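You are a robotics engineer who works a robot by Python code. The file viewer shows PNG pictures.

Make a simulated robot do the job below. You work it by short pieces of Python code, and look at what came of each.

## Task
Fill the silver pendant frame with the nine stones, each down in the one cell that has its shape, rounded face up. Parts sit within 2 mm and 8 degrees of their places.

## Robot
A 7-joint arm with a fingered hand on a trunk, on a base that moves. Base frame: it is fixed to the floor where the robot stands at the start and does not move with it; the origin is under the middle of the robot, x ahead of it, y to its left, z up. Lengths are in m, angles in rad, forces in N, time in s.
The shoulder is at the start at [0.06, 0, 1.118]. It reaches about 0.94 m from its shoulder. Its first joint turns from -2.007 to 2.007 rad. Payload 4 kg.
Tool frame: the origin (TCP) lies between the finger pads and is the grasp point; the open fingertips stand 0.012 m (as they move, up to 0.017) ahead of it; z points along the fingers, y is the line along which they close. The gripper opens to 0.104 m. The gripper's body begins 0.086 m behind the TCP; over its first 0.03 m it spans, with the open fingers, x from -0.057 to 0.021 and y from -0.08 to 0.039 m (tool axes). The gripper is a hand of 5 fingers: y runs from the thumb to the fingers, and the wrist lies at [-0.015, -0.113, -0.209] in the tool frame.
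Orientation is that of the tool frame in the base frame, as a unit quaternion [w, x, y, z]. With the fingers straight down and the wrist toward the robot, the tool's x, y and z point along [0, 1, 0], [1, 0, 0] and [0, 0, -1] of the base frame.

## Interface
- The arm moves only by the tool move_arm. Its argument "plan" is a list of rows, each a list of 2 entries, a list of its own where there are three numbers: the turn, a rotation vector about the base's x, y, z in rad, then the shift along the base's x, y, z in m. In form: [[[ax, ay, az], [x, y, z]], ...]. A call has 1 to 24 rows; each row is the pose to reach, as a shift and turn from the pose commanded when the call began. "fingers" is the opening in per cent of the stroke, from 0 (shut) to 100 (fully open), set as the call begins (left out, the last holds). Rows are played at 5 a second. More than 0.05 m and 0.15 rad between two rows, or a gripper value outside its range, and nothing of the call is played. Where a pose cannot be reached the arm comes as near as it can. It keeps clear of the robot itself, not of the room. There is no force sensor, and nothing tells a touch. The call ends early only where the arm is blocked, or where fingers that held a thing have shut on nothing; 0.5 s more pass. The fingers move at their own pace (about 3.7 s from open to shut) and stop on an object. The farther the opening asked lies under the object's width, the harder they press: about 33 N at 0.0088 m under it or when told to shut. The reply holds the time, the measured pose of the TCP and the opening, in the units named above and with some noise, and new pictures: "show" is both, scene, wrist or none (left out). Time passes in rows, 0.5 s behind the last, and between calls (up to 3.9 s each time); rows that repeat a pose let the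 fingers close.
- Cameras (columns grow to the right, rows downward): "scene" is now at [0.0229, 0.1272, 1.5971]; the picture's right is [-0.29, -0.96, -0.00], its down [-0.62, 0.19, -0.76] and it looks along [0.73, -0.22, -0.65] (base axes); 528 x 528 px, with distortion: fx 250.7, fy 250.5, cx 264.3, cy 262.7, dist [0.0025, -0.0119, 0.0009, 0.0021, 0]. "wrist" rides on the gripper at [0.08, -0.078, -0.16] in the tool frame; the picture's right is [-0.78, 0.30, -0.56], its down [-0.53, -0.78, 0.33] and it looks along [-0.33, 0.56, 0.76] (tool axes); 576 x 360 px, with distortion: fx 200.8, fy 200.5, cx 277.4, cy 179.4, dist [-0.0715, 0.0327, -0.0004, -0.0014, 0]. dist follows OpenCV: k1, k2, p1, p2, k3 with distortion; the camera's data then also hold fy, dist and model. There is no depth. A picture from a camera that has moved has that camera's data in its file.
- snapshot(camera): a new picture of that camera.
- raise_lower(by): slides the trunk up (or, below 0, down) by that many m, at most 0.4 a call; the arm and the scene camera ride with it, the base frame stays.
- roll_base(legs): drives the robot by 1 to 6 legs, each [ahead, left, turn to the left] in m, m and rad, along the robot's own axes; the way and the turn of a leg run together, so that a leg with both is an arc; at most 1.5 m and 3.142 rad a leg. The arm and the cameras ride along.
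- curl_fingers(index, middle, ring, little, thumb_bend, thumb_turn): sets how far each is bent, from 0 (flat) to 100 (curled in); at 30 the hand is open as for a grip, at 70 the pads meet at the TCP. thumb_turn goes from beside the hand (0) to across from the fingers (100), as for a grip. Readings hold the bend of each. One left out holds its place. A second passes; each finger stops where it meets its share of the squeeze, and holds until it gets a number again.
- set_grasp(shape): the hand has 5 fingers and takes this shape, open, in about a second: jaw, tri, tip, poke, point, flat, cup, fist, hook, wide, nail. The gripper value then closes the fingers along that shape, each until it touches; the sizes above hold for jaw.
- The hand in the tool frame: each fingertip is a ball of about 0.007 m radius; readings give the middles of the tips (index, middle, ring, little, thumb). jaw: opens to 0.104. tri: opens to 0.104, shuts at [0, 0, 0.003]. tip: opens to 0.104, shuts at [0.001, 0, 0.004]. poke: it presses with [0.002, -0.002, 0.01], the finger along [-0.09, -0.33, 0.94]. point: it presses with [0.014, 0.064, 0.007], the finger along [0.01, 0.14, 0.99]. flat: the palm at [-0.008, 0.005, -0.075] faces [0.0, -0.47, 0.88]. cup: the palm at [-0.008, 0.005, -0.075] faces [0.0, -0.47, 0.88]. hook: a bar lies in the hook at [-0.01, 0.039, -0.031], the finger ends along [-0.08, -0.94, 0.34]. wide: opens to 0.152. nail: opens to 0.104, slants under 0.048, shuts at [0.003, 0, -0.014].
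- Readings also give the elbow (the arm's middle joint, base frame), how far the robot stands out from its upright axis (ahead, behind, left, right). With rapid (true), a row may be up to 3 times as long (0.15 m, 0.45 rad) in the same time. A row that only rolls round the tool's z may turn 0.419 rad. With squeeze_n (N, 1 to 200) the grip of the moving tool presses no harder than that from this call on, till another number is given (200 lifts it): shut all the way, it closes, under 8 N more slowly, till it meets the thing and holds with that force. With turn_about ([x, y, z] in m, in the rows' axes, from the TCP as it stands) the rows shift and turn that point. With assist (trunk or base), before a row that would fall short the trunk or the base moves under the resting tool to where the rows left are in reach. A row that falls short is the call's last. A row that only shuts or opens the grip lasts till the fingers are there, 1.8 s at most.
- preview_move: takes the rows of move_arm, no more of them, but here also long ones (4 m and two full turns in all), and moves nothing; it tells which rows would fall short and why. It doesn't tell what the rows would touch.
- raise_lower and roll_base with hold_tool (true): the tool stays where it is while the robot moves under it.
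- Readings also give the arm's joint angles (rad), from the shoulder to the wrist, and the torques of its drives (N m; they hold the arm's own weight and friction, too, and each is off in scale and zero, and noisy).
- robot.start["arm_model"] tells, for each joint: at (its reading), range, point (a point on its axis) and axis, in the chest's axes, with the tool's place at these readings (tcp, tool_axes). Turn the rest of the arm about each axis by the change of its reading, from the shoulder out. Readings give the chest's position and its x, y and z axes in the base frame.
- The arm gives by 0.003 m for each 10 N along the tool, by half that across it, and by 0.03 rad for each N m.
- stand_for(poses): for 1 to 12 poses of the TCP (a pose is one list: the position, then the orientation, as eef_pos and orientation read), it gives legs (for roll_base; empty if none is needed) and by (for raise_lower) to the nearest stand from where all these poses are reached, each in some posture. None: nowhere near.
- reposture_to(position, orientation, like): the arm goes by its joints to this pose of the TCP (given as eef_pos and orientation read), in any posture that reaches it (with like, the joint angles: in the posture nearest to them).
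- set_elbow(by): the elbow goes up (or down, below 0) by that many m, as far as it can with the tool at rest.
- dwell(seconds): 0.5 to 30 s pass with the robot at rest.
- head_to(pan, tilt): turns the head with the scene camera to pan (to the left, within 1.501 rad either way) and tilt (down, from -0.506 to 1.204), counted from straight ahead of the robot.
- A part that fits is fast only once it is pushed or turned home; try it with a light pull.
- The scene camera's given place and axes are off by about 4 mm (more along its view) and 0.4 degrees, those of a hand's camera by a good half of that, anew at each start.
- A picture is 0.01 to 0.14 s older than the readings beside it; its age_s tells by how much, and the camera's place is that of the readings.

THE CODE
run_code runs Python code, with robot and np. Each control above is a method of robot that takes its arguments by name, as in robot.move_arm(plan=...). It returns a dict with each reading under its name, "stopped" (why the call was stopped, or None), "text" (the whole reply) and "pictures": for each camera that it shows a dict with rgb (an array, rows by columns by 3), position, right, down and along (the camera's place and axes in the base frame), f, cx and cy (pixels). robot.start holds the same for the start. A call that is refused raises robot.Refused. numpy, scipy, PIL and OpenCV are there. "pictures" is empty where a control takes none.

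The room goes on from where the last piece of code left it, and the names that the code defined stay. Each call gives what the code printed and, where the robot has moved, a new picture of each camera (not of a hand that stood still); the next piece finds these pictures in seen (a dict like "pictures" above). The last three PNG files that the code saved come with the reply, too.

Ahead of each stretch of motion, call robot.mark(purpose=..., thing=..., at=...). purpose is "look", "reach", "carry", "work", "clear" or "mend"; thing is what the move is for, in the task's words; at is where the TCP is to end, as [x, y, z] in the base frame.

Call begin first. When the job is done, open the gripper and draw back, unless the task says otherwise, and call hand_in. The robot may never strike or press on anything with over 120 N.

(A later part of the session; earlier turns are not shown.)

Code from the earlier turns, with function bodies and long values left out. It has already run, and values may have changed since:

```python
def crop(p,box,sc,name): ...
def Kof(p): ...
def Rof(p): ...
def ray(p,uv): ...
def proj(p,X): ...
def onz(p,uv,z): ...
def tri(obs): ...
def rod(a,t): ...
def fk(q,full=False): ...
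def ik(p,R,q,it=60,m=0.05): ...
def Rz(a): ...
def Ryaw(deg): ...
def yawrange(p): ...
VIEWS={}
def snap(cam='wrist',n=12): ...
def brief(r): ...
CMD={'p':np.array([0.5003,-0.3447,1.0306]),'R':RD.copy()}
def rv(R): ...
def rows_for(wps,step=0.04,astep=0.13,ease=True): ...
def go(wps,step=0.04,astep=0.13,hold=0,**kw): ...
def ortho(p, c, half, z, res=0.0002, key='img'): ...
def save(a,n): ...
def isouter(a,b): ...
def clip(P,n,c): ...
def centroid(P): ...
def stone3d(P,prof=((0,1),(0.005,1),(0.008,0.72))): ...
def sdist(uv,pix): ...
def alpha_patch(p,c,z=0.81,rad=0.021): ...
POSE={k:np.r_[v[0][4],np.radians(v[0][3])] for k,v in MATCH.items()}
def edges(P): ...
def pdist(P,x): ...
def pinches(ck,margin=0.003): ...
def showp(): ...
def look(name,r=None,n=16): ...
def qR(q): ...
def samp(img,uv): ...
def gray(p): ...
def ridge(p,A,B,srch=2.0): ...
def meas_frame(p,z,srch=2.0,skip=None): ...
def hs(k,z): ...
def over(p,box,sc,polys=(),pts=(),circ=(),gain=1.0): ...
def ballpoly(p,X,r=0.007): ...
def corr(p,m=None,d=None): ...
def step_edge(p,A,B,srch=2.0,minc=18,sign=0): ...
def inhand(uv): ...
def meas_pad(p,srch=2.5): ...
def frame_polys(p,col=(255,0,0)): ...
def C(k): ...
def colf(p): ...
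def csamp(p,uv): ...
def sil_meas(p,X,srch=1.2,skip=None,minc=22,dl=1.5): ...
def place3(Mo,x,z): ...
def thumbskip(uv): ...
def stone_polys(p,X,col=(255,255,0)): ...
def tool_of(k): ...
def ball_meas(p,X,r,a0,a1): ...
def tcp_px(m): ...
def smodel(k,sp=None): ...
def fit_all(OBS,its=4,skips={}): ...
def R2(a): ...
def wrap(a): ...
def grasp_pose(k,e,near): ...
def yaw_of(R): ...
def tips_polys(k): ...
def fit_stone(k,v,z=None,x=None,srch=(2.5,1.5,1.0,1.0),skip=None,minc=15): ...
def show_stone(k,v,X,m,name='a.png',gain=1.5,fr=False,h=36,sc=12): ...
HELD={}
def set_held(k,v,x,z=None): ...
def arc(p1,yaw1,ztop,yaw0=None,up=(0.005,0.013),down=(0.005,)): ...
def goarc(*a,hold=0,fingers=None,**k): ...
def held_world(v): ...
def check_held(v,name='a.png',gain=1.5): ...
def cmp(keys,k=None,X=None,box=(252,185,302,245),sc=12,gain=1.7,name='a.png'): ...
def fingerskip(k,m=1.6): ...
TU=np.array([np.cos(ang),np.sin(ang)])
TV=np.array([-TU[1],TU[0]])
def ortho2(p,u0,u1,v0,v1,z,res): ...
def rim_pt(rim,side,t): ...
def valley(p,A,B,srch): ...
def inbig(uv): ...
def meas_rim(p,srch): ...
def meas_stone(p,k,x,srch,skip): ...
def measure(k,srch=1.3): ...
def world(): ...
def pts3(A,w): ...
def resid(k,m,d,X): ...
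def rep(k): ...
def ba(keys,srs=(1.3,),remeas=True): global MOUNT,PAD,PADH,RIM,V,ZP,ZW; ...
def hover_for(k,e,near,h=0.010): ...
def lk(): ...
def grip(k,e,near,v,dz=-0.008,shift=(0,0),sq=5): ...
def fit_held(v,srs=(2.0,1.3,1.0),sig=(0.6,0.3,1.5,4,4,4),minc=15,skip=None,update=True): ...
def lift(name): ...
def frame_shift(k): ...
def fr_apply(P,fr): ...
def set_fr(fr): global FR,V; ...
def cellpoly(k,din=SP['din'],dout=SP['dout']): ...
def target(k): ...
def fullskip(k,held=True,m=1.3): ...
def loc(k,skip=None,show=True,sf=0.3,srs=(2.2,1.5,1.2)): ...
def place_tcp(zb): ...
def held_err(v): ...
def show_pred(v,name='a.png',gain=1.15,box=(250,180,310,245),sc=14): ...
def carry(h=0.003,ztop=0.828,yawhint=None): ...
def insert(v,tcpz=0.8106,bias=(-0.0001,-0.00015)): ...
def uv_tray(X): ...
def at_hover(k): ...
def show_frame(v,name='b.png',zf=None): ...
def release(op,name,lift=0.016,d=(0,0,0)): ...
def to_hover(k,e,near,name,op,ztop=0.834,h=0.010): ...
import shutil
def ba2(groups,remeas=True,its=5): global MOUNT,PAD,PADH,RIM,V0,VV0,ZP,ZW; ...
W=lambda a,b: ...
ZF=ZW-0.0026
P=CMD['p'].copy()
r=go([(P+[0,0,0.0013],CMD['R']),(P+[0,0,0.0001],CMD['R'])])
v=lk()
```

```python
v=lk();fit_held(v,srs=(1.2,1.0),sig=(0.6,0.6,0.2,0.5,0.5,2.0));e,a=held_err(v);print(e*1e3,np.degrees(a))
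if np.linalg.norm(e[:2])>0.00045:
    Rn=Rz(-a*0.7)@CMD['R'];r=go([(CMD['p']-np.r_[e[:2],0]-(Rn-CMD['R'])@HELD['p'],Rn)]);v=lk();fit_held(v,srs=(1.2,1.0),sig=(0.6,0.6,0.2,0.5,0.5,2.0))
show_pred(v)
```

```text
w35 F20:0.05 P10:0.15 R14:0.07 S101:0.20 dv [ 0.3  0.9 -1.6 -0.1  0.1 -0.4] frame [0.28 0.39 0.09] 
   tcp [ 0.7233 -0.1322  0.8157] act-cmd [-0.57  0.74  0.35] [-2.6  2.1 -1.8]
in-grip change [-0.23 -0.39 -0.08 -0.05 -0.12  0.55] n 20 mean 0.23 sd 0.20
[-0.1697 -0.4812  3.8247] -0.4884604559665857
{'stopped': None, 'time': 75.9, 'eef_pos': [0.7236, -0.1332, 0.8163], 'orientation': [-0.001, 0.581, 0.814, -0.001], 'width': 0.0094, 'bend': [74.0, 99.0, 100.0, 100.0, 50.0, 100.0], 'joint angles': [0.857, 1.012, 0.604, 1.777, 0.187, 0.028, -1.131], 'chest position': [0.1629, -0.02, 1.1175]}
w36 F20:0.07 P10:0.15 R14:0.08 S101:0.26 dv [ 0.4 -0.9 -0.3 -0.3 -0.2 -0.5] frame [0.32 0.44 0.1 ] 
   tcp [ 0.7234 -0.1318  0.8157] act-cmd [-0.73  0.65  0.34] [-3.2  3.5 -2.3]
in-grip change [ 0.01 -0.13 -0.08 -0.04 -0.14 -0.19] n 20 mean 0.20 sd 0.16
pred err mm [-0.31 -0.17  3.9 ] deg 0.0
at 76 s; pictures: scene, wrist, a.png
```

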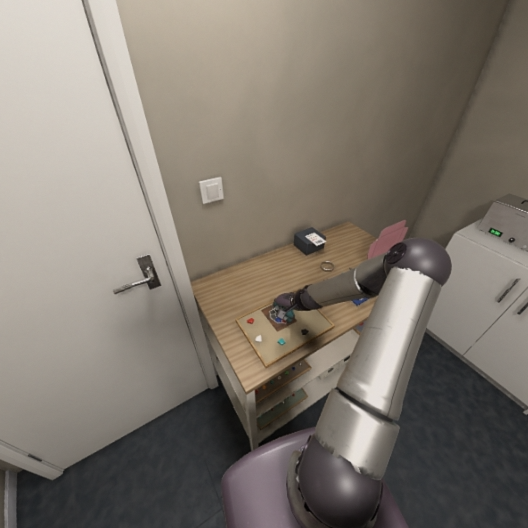

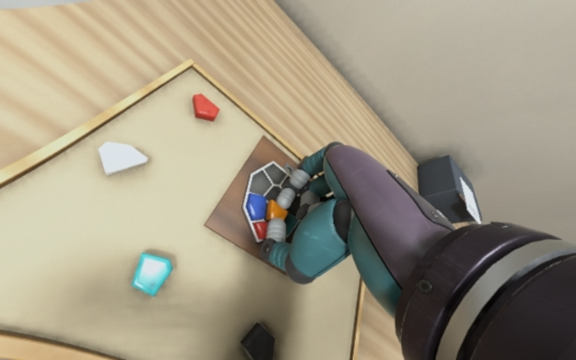

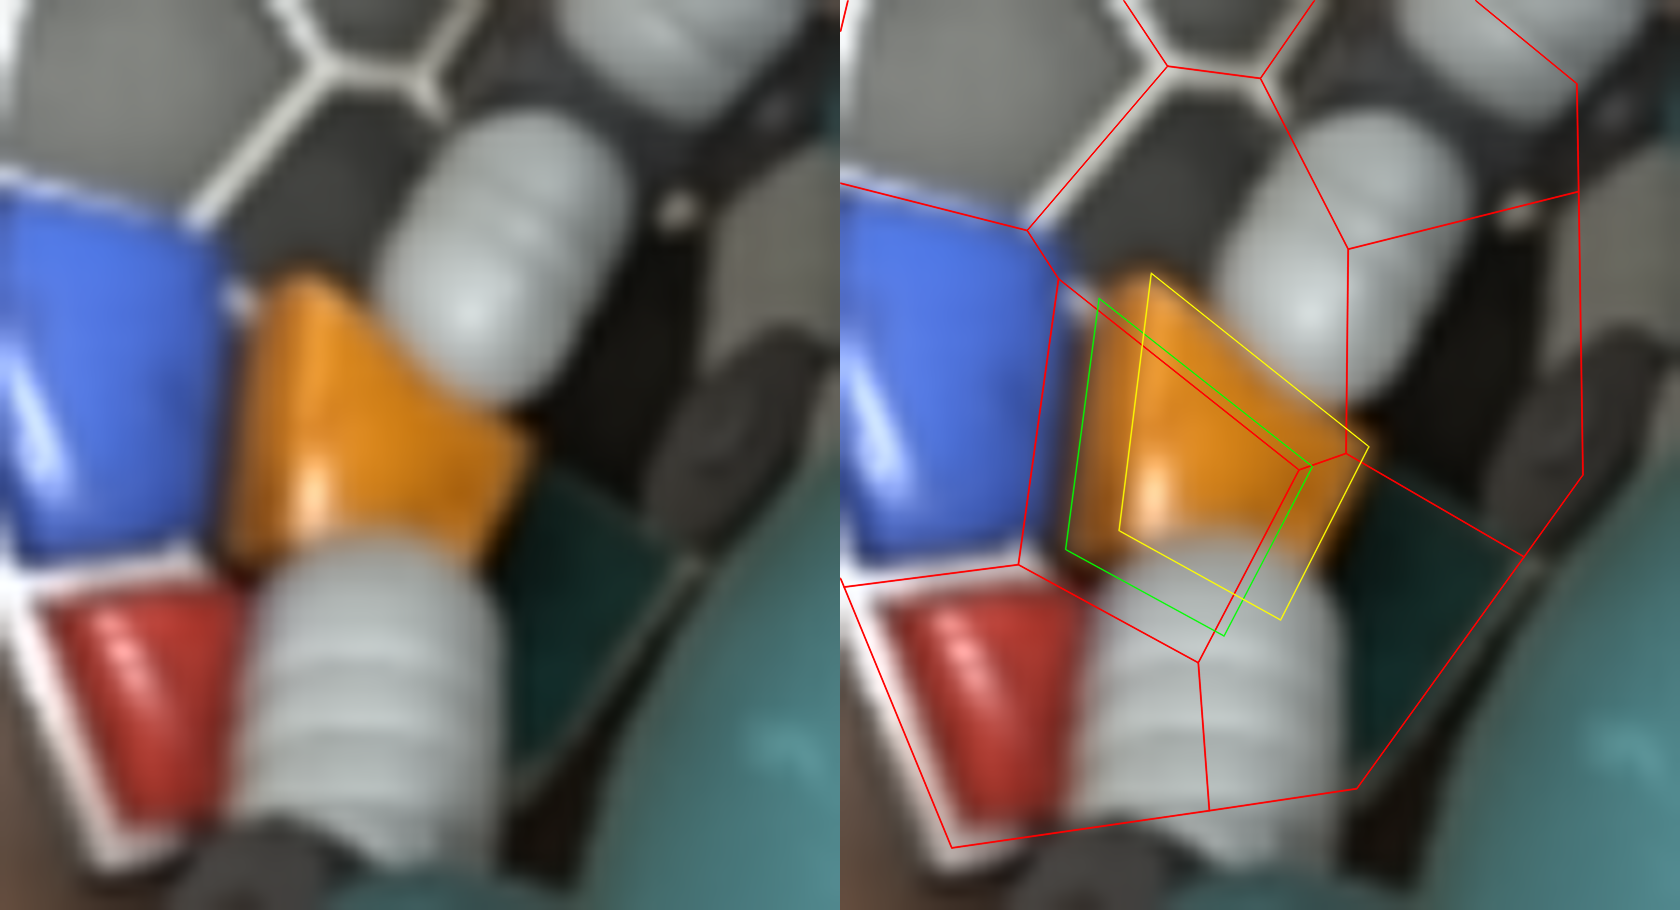

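```python
r=release(20,'orange stone',lift=0.022);print(r['fingertips'])
v=lk();show_frame(v,'c.png')
```

```text
{'stopped': None, 'time': 77.9, 'eef_pos': [0.7226, -0.1335, 0.8377], 'orientation': [0.0, 0.58, 0.814, 0.0], 'width': 0.021, 'bend': [72.0, 94.0, 96.0, 97.0, 50.0, 100.0], 'joint angles': [0.857, 0.955, 0.607, 1.792, 0.199, 0.063, -1.11], 'chest position': [0.163, -0.02, 1.1175]}
[[0.0025, 0.0173, -0.0135], [-0.008, -0.0039, -0.0476], [-0.0257, -0.0071, -0.057], [-0.0361, -0.0067, -0.0641], [0.0031, -0.0192, -0.0146]]
w37 F26:0.07 P11:0.06 R19:0.10 S121:0.31 dv [ 0.8  0.5 -0.3  0.2  0.3  0.2] frame [-0.16  0.34 -0.17] 
   tcp [ 0.7232 -0.1313  0.8364] act-cmd [-0.94  1.11 -0.96] [-1.1  1.2  0.6]
at 78 s; pictures: scene, wrist, c.png
```

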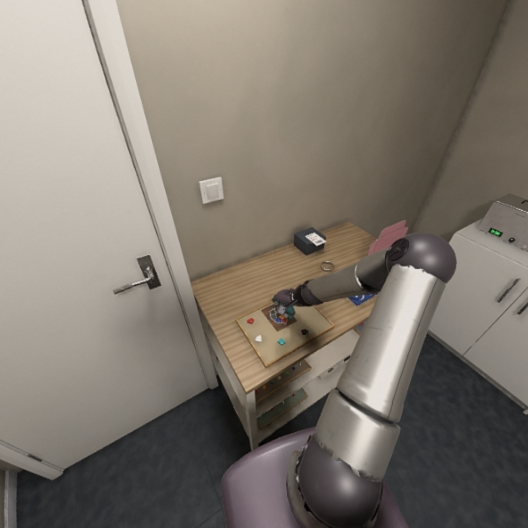

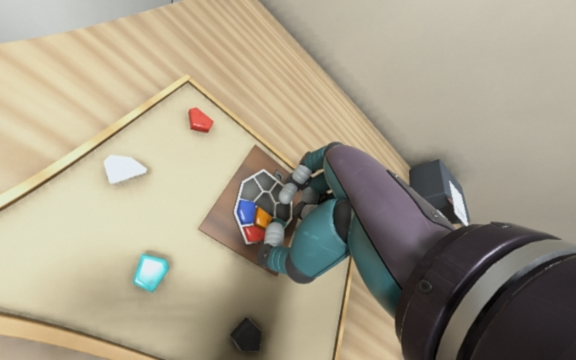

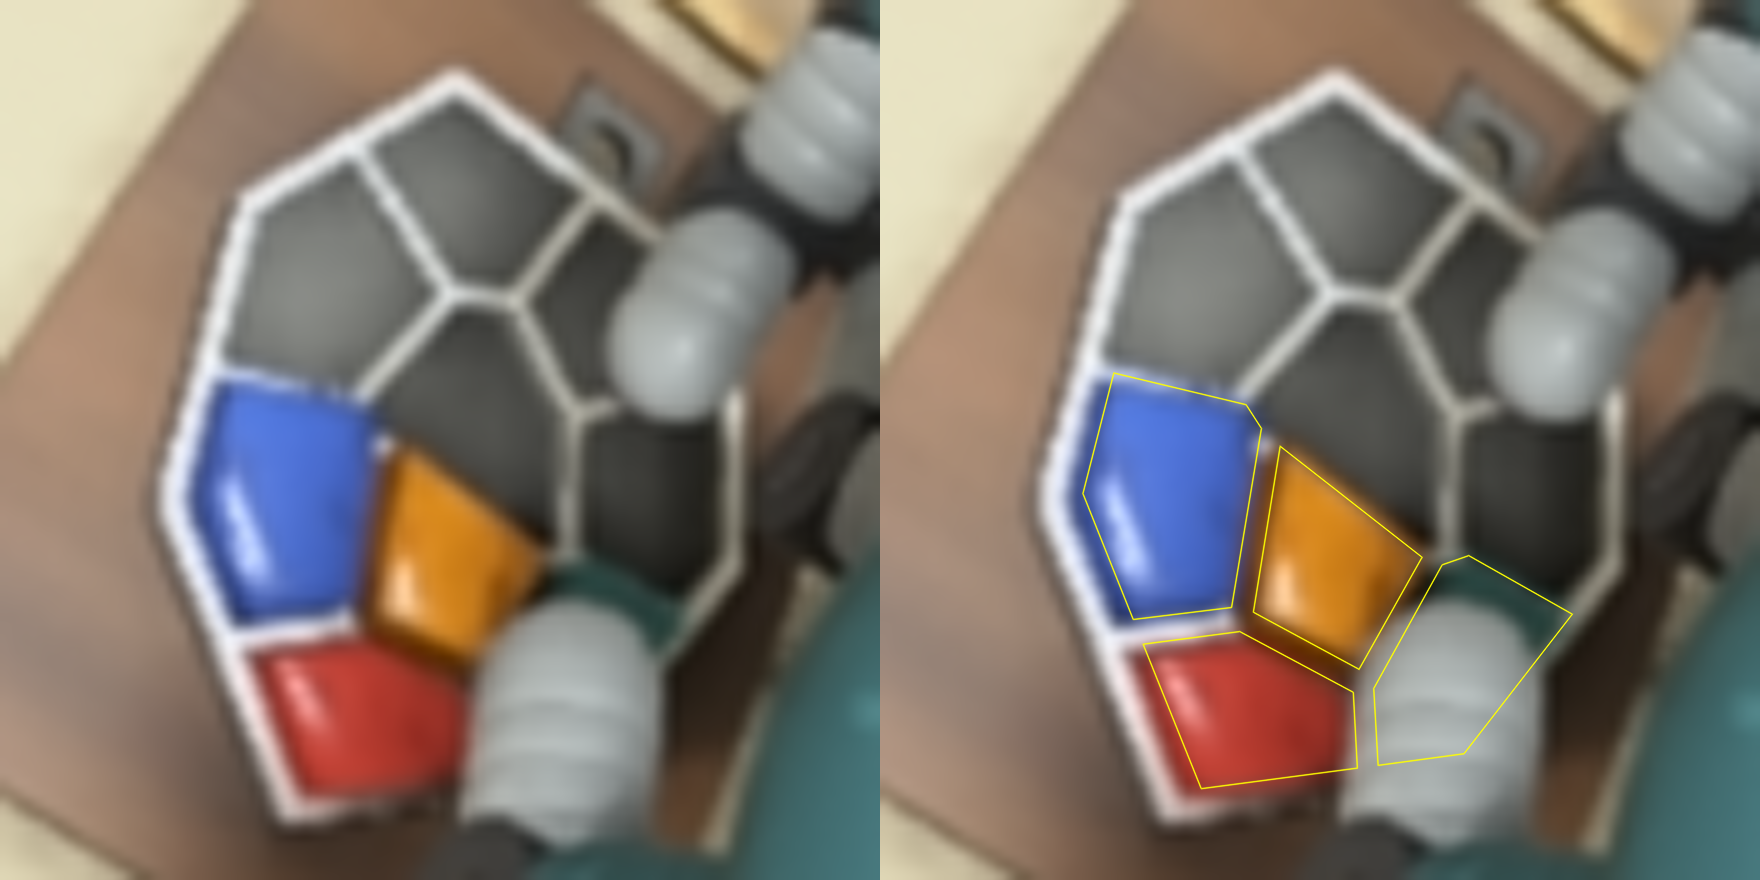

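```python
pc=C(v);Mo=smodel('orange');t=target('orange');X0=place3(Mo,t,ZF)
u=np.r_[TU,0];piv=X0[:4][np.argmax(X0[:4]@u)];Rt_=rod(np.r_[TV,0],np.radians(10));X1=(X0-piv)@Rt_.T+piv-u*0.0008;print(X1[:4,2]-ZF)
box=(243,195,283,238)
save(np.hstack([over(pc,box,15,gain=1.3),over(pc,box,15,stone_polys(pc,X0),gain=1.3),over(pc,box,15,stone_polys(pc,X1),gain=1.3)]),'a.png')
pc=C('w36');HELD['k']='orange';p_,R_=held_world('w36');HELD['k']=None
save(over(pc,(255,190,295,233),15,stone_polys(pc,Mo@R_.T+p_),gain=1.3),'b.png')
```

```text
[0.     0.0002 0.0026 0.0028]
at 78 s; pictures: a.png, b.png
```

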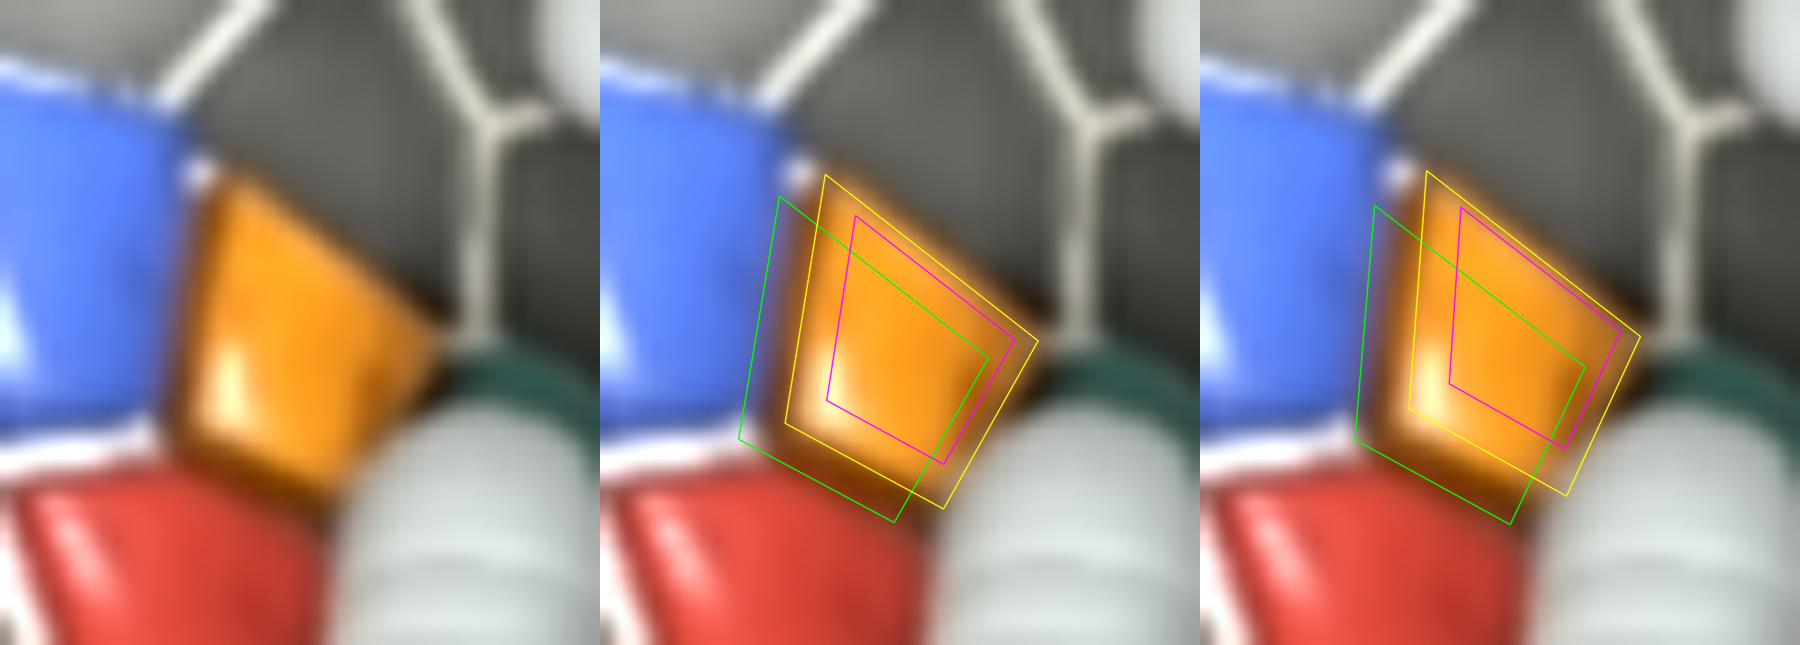

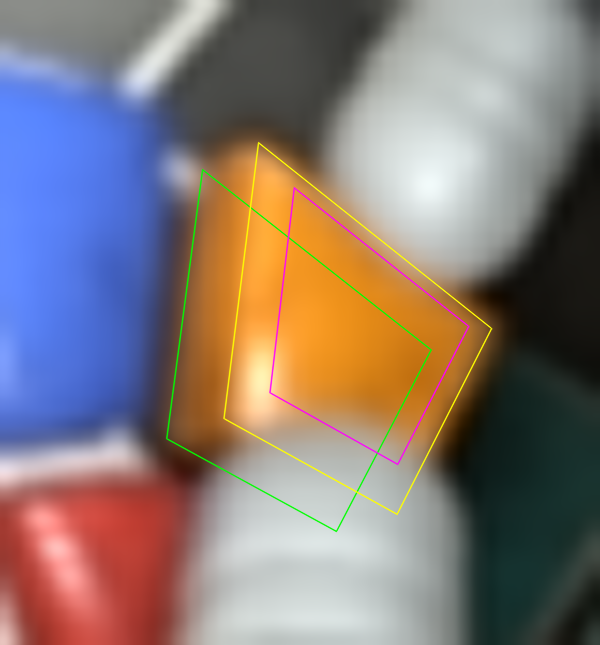

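```python
v,x=to_hover('black',(1,3),-6,'black stone',26)
```

```text
[ 0.6414 -0.1836  0.8228] -5.730646528959937 0.017462807056898004
{'stopped': None, 'time': 79.5, 'eef_pos': [0.6411, -0.186, 0.8238], 'orientation': [-0.001, 0.742, 0.671, 0.0], 'width': 0.0268, 'bend': [71.0, 93.0, 95.0, 96.0, 50.0, 100.0], 'joint angles': [1.047, 0.915, 0.628, 2.061, 0.361, -0.298, -1.044], 'chest position': [0.1626, -0.0202, 1.1172]}
[[0.0018, 0.0216, -0.014], [-0.0087, -0.0025, -0.0466], [-0.0251, -0.0071, -0.0544], [-0.0367, -0.0096, -0.0612], [0.0026, -0.0213, -0.0143]] [-1.9, -12.67, 3.79, -3.33, -0.27, -0.62, 0.02]
w38 F35:0.06 P24:0.09 R21:0.15 S112:0.23 dv [ 0.3 -0.1 -1.4 -1.  -0.4  0.2] frame [-0.25  0.21 -0.13] 
   tcp [ 0.6421 -0.1839  0.8227] act-cmd [-0.22  0.39 -0.73] [-2.1  2.8  1. ]
black w38 n 34 mean -0.08 sd 0.14 [ 0.6409 -0.186 ] rot 87.9
was [ 0.6409 -0.186 ] 87.5688395841718
at 80 s; pictures: scene, wrist, a.png, b.png
```

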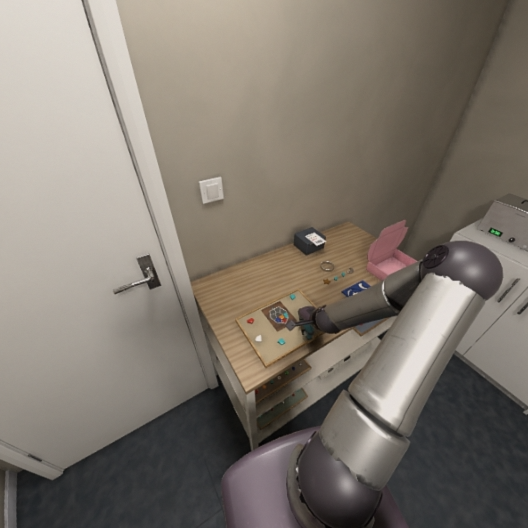

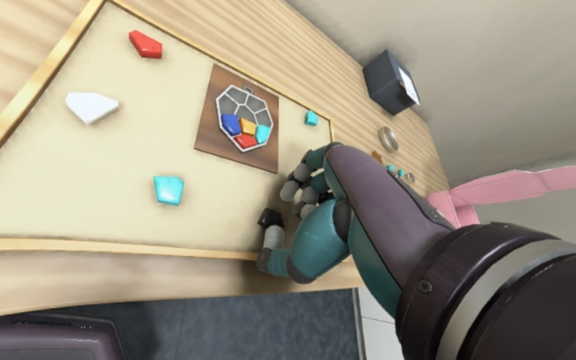

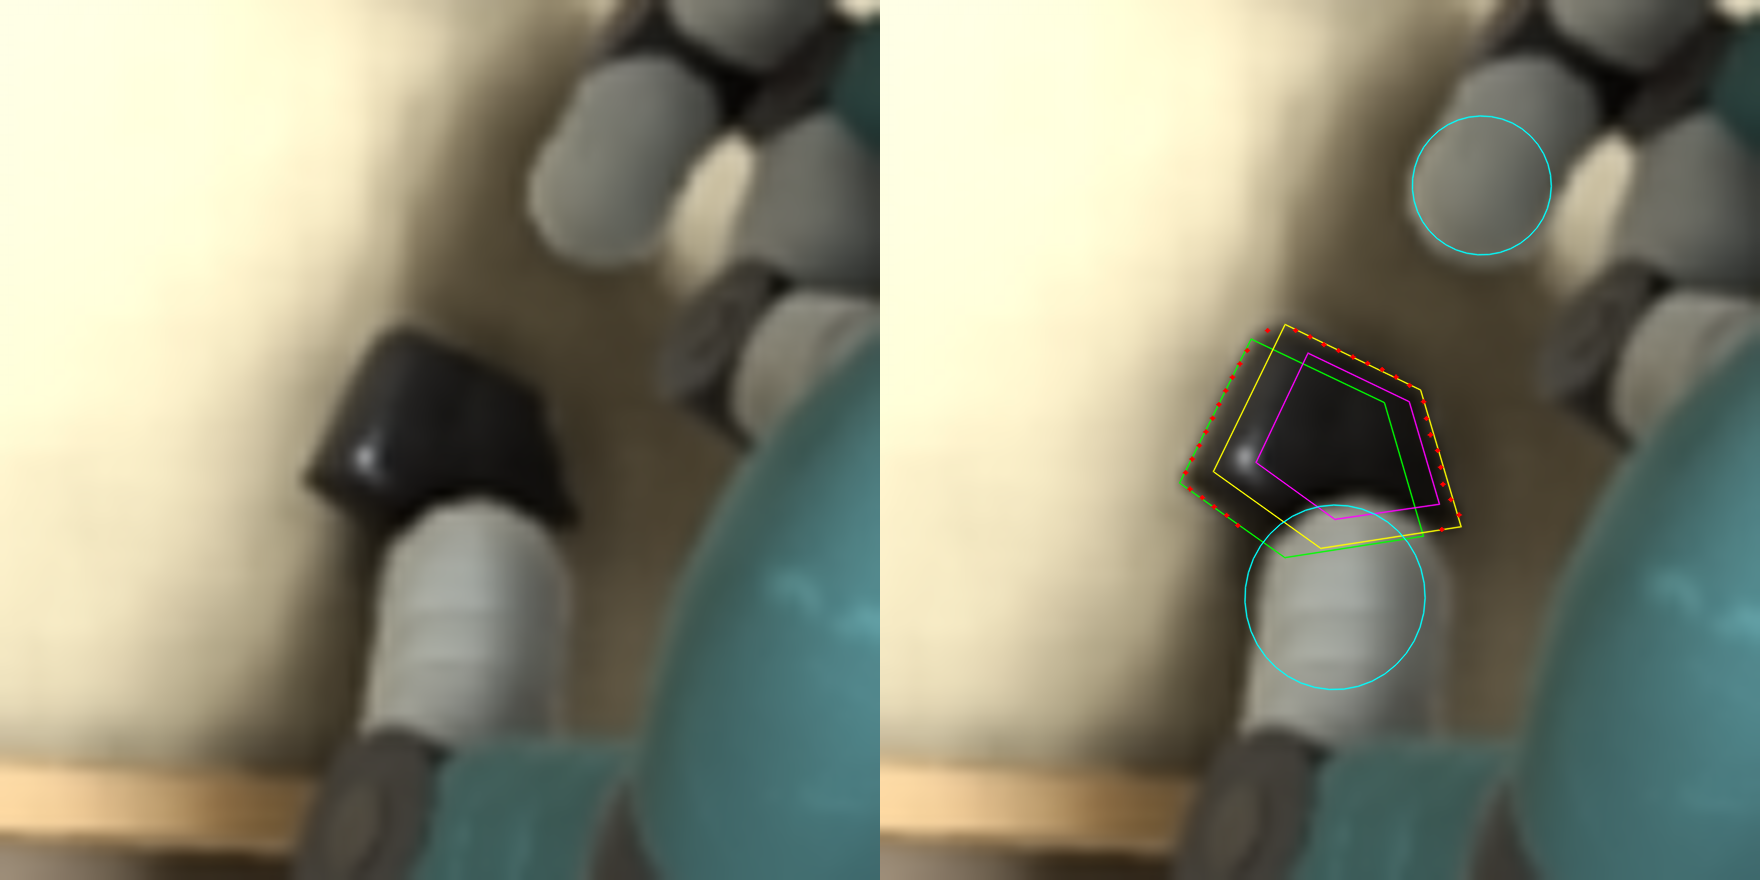

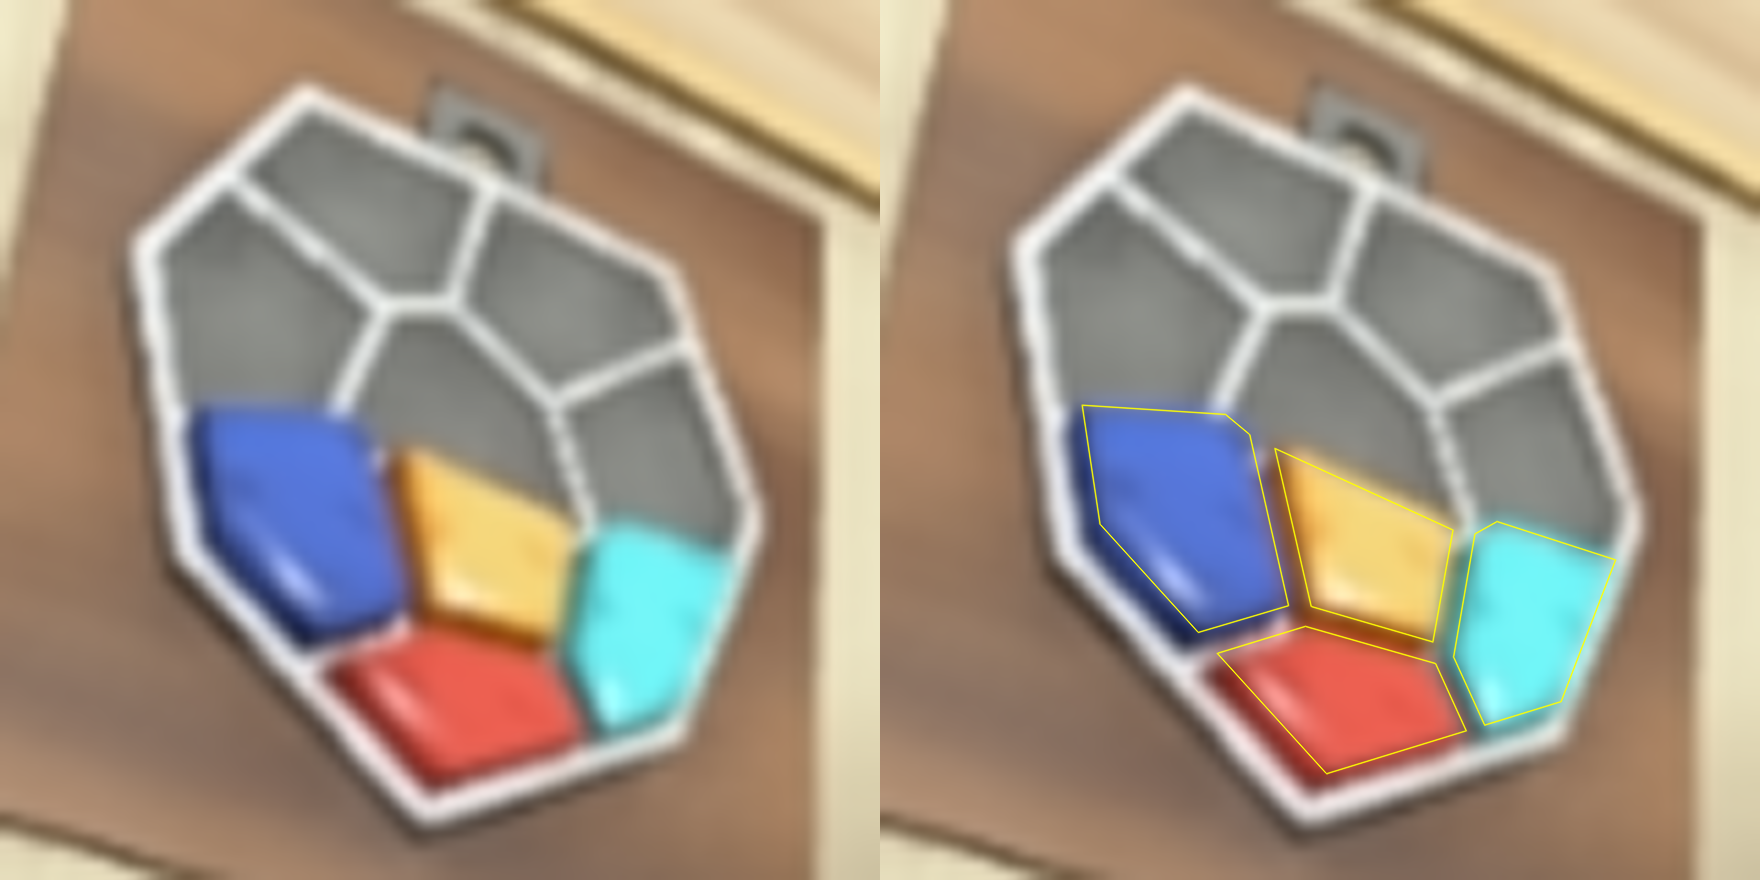

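```python
POSE['black']=x
v=grip('black',(1,3),-6,v,dz=-0.0066)
shutil.copy('a.png','c.png')
if VIEWS[v]['r']['width']>0.011: v=lift('black stone')
```

```text
{'stopped': None, 'time': 80.6, 'eef_pos': [0.6405, -0.1849, 0.8053], 'orientation': [0.0, 0.742, 0.671, -0.001], 'width': 0.0268, 'bend': [71.0, 93.0, 95.0, 96.0, 50.0, 100.0], 'joint angles': [1.047, 0.97, 0.623, 2.051, 0.33, -0.333, -1.044], 'chest position': [0.1627, -0.0202, 1.1173]}
[[0.0018, 0.0216, -0.014], [-0.0087, -0.0025, -0.0466], [-0.0251, -0.0071, -0.0544], [-0.0367, -0.0096, -0.0612], [0.0026, -0.0213, -0.0143]] [-0.95, -13.01, 4.15, -3.13, -0.3, -0.51, 0.02]
{'stopped': None, 'time': 82.0, 'eef_pos': [0.6406, -0.1854, 0.8066], 'orientation': [0.0, 0.742, 0.671, -0.001], 'width': 0.0138, 'bend': [73.0, 96.0, 98.0, 99.0, 50.0, 100.0], 'joint angles': [1.047, 0.97, 0.623, 2.049, 0.328, -0.333, -1.044], 'chest position': [0.1626, -0.0202, 1.1173]}
[[0.0028, 0.0144, -0.0137], [-0.0088, -0.0026, -0.0535], [-0.0244, -0.0066, -0.0602], [-0.0355, -0.0082, -0.0662], [0.0029, -0.0156, -0.0152]] [-1.59, -13.4, 4.0, -2.39, -0.18, -0.29, 0.0]
w39 F35:0.05 P23:0.08 R16:0.17 S121:0.24 dv [-0.7  1.1  0.5  0.3  0.2  0.1] frame [-0.23  0.25 -0.18] 
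   tcp [ 0.6415 -0.1834  0.8065] act-cmd [-0.4   0.86 -0.41] [-4.4  3.4 -3.5]
black w39 n 21 mean 0.20 sd 0.50 [ 0.6419 -0.186 ] rot 87.2
held at [-2.6123  0.6314 -6.337 ]
{'stopped': None, 'time': 83.1, 'eef_pos': [0.641, -0.1852, 0.827], 'orientation': [0.0, 0.742, 0.671, -0.001], 'width': 0.0133, 'bend': [73.0, 100.0, 100.0, 100.0, 50.0, 100.0], 'joint angles': [1.044, 0.899, 0.625, 2.066, 0.358, -0.29, -1.03], 'chest position': [0.1626, -0.0201, 1.1173]}
[[0.0028, 0.0144, -0.0137], [-0.008, -0.002, -0.0573], [-0.0249, -0.0062, -0.0643], [-0.0366, -0.0061, -0.0686], [0.0043, -0.0159, -0.0155]] [-1.95, -13.33, 3.82, -3.1, -0.14, -0.44, 0.01]
w40 F35:0.06 P24:0.10 R23:0.12 S109:0.23 dv [-1.2 -0.1  0.4 -0.8 -0.4  0. ] frame [-0.3   0.25 -0.13] 
   tcp [ 0.6415 -0.1837  0.8264] act-cmd [-0.39  0.54 -0.52] [-3.   2.  -3.6]
in-grip change [ 0.1  -0.    1.41 -0.46  0.1   1.18] n 23 mean 0.00 sd 0.13
at 83 s; pictures: scene, wrist, c.png, a.png, b.png
```

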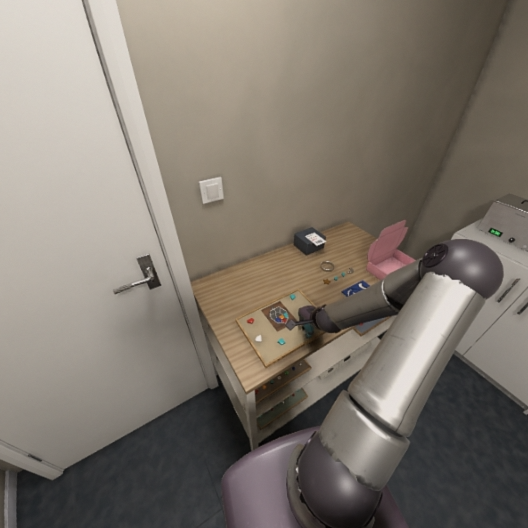

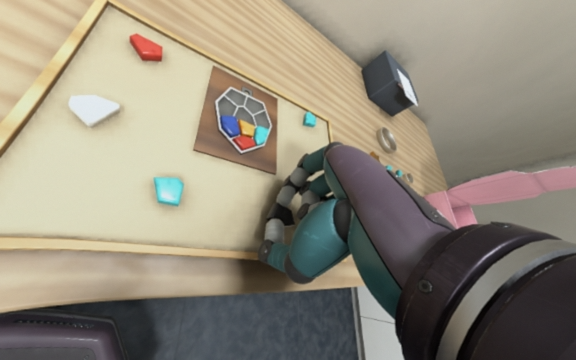

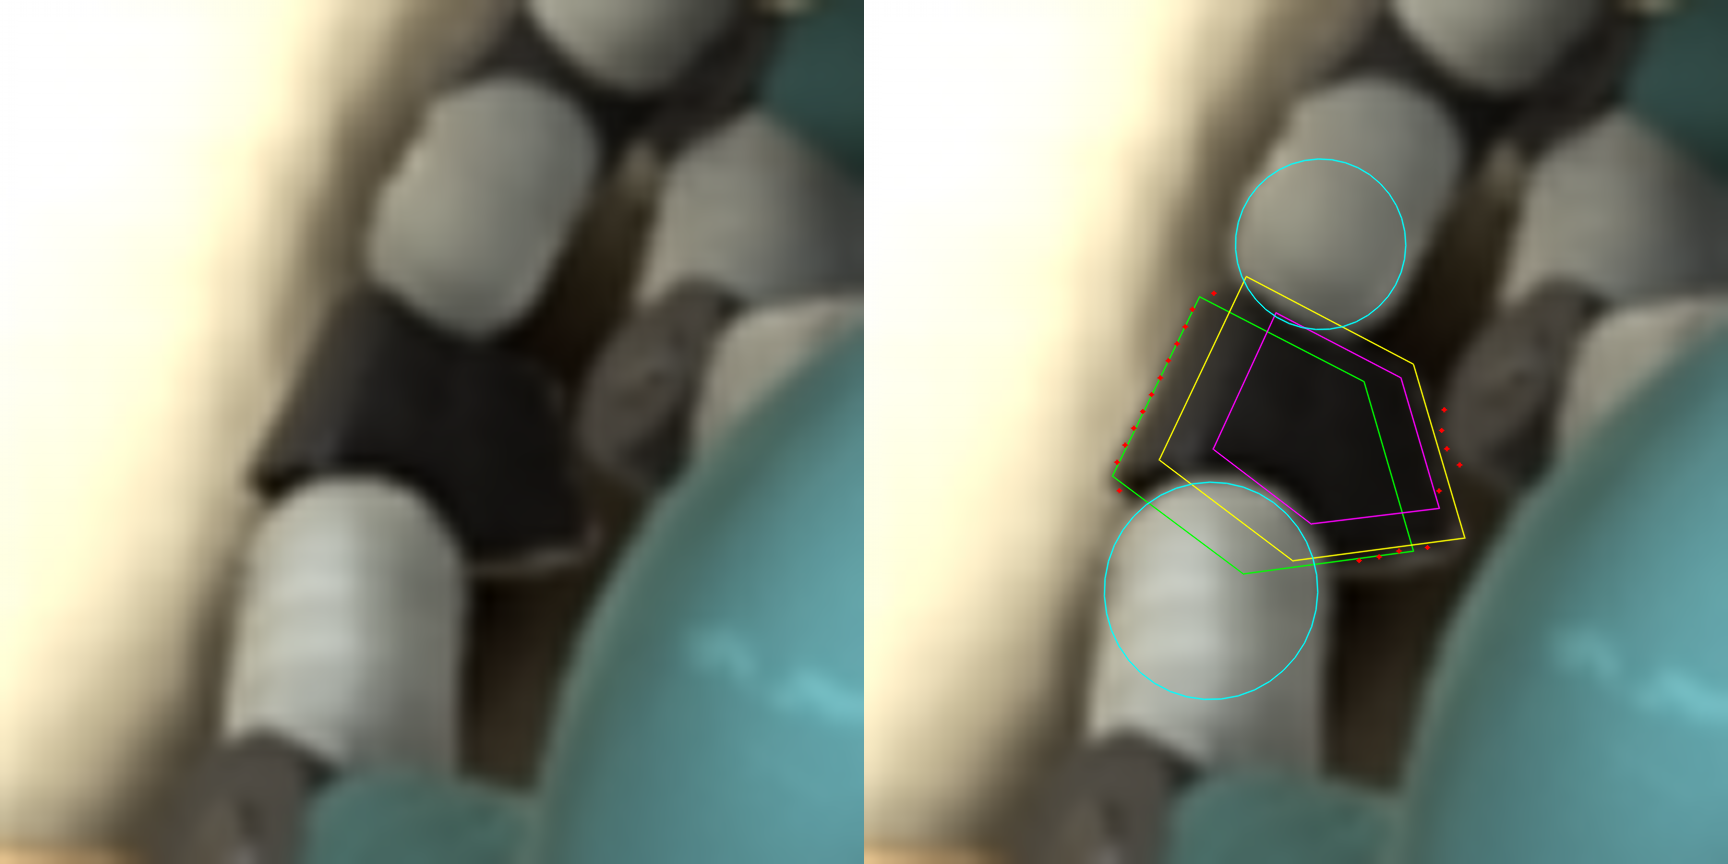

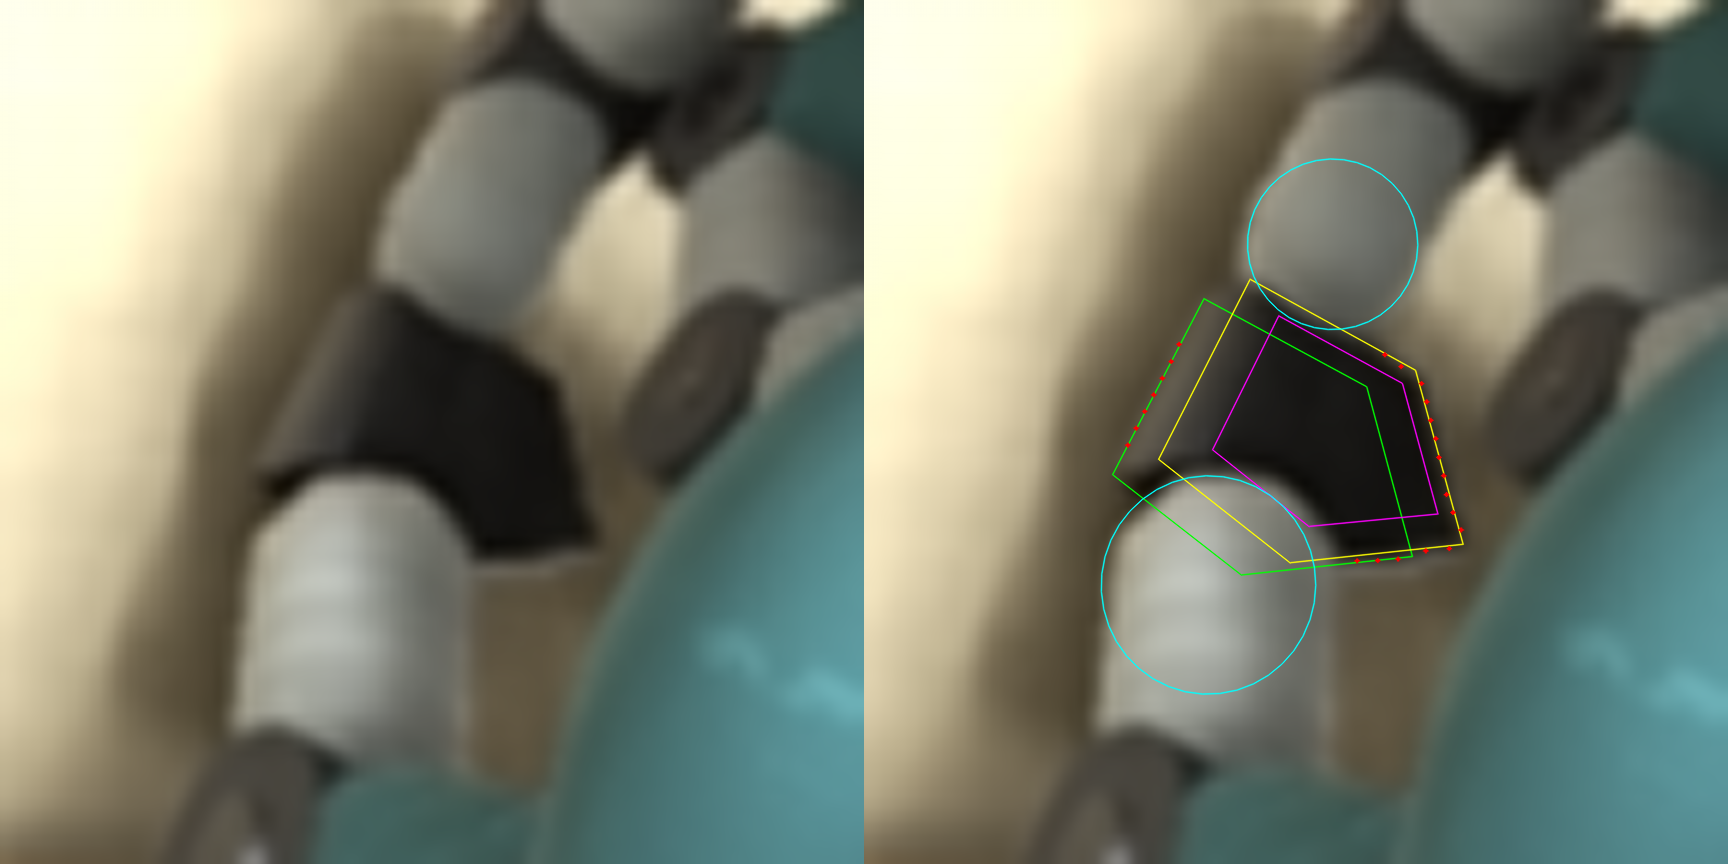

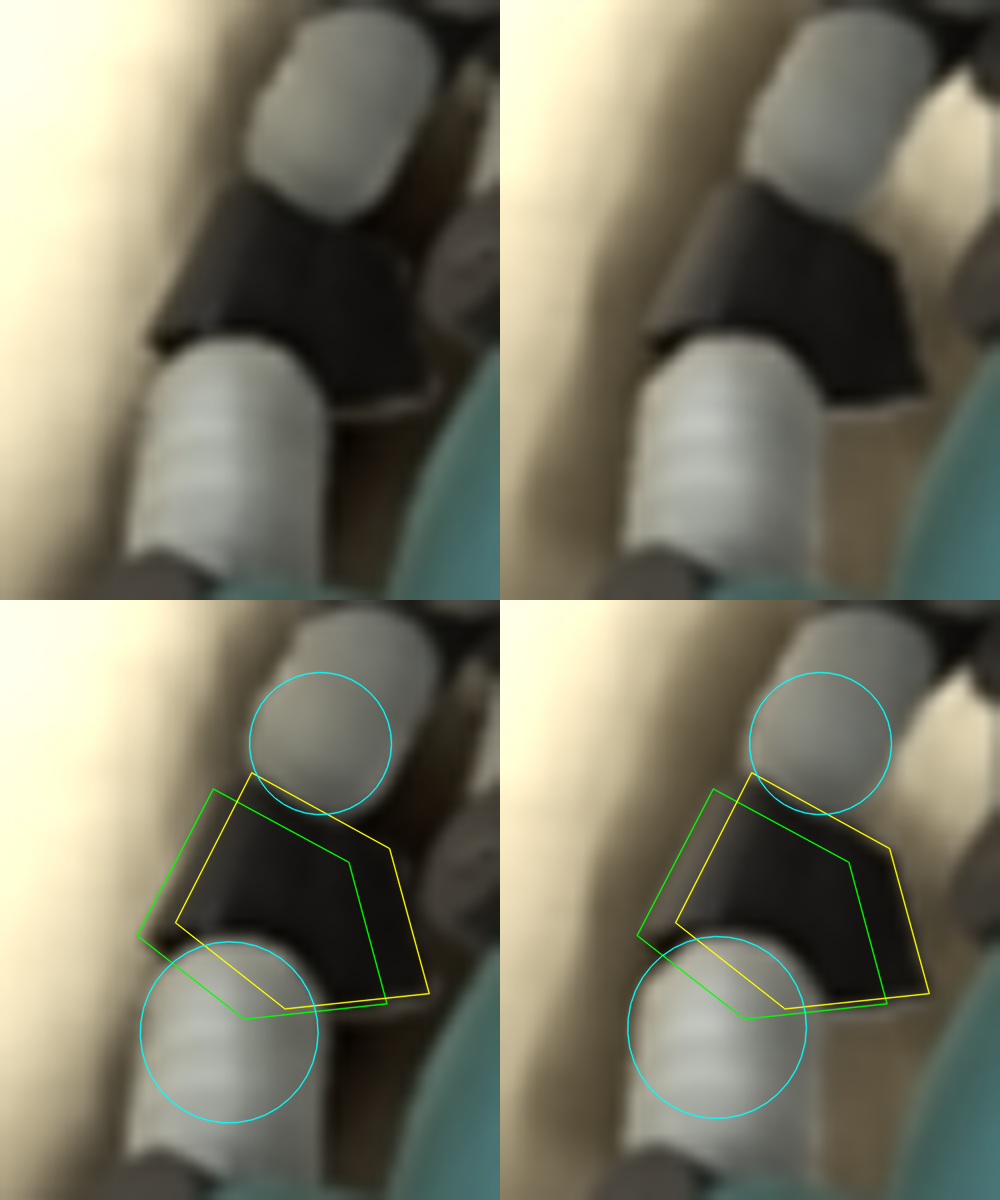

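```python
fit_held(v,srs=(1.0,1.0),sig=(0.2,0.15,0.8,0.8,0.8,3))
v=carry(h=0.0035,ztop=0.834)
```

```text
in-grip change [ 0.01  0.01 -0.02 -0.15  0.02  0.25] n 23 mean -0.01 sd 0.13
{'stopped': None, 'time': 86.4, 'eef_pos': [0.7385, -0.0998, 0.8178], 'orientation': [0.0, 1.0, -0.016, 0.0], 'width': 0.0134, 'bend': [73.0, 100.0, 100.0, 100.0, 50.0, 100.0], 'joint angles': [0.312, 1.098, 0.565, 1.496, 1.827, -1.227, -0.663], 'chest position': [0.1626, -0.0211, 1.1184]}
[[0.0028, 0.0144, -0.0137], [-0.008, -0.002, -0.0573], [-0.0248, -0.0048, -0.0636], [-0.0366, -0.0061, -0.0686], [0.0028, -0.0159, -0.0153]] [-1.55, -16.89, 2.97, -4.36, -0.56, -0.64, 0.02]
w41 F18:0.08 P10:0.23 R8:0.06 S71:0.75 dv [ 0.6  0.1 -0.1  1.6 -0.1  0.9] frame [-0.3  -0.08 -0.12] 
   tcp [ 0.7387 -0.0995  0.8169] act-cmd [ 0.45  0.56 -0.6 ] [-0.3  1.7 -0.6]
pred err mm [1.37 0.19 3.51] deg -0.0
at 86 s; pictures: scene, wrist, a.png, b.png
```

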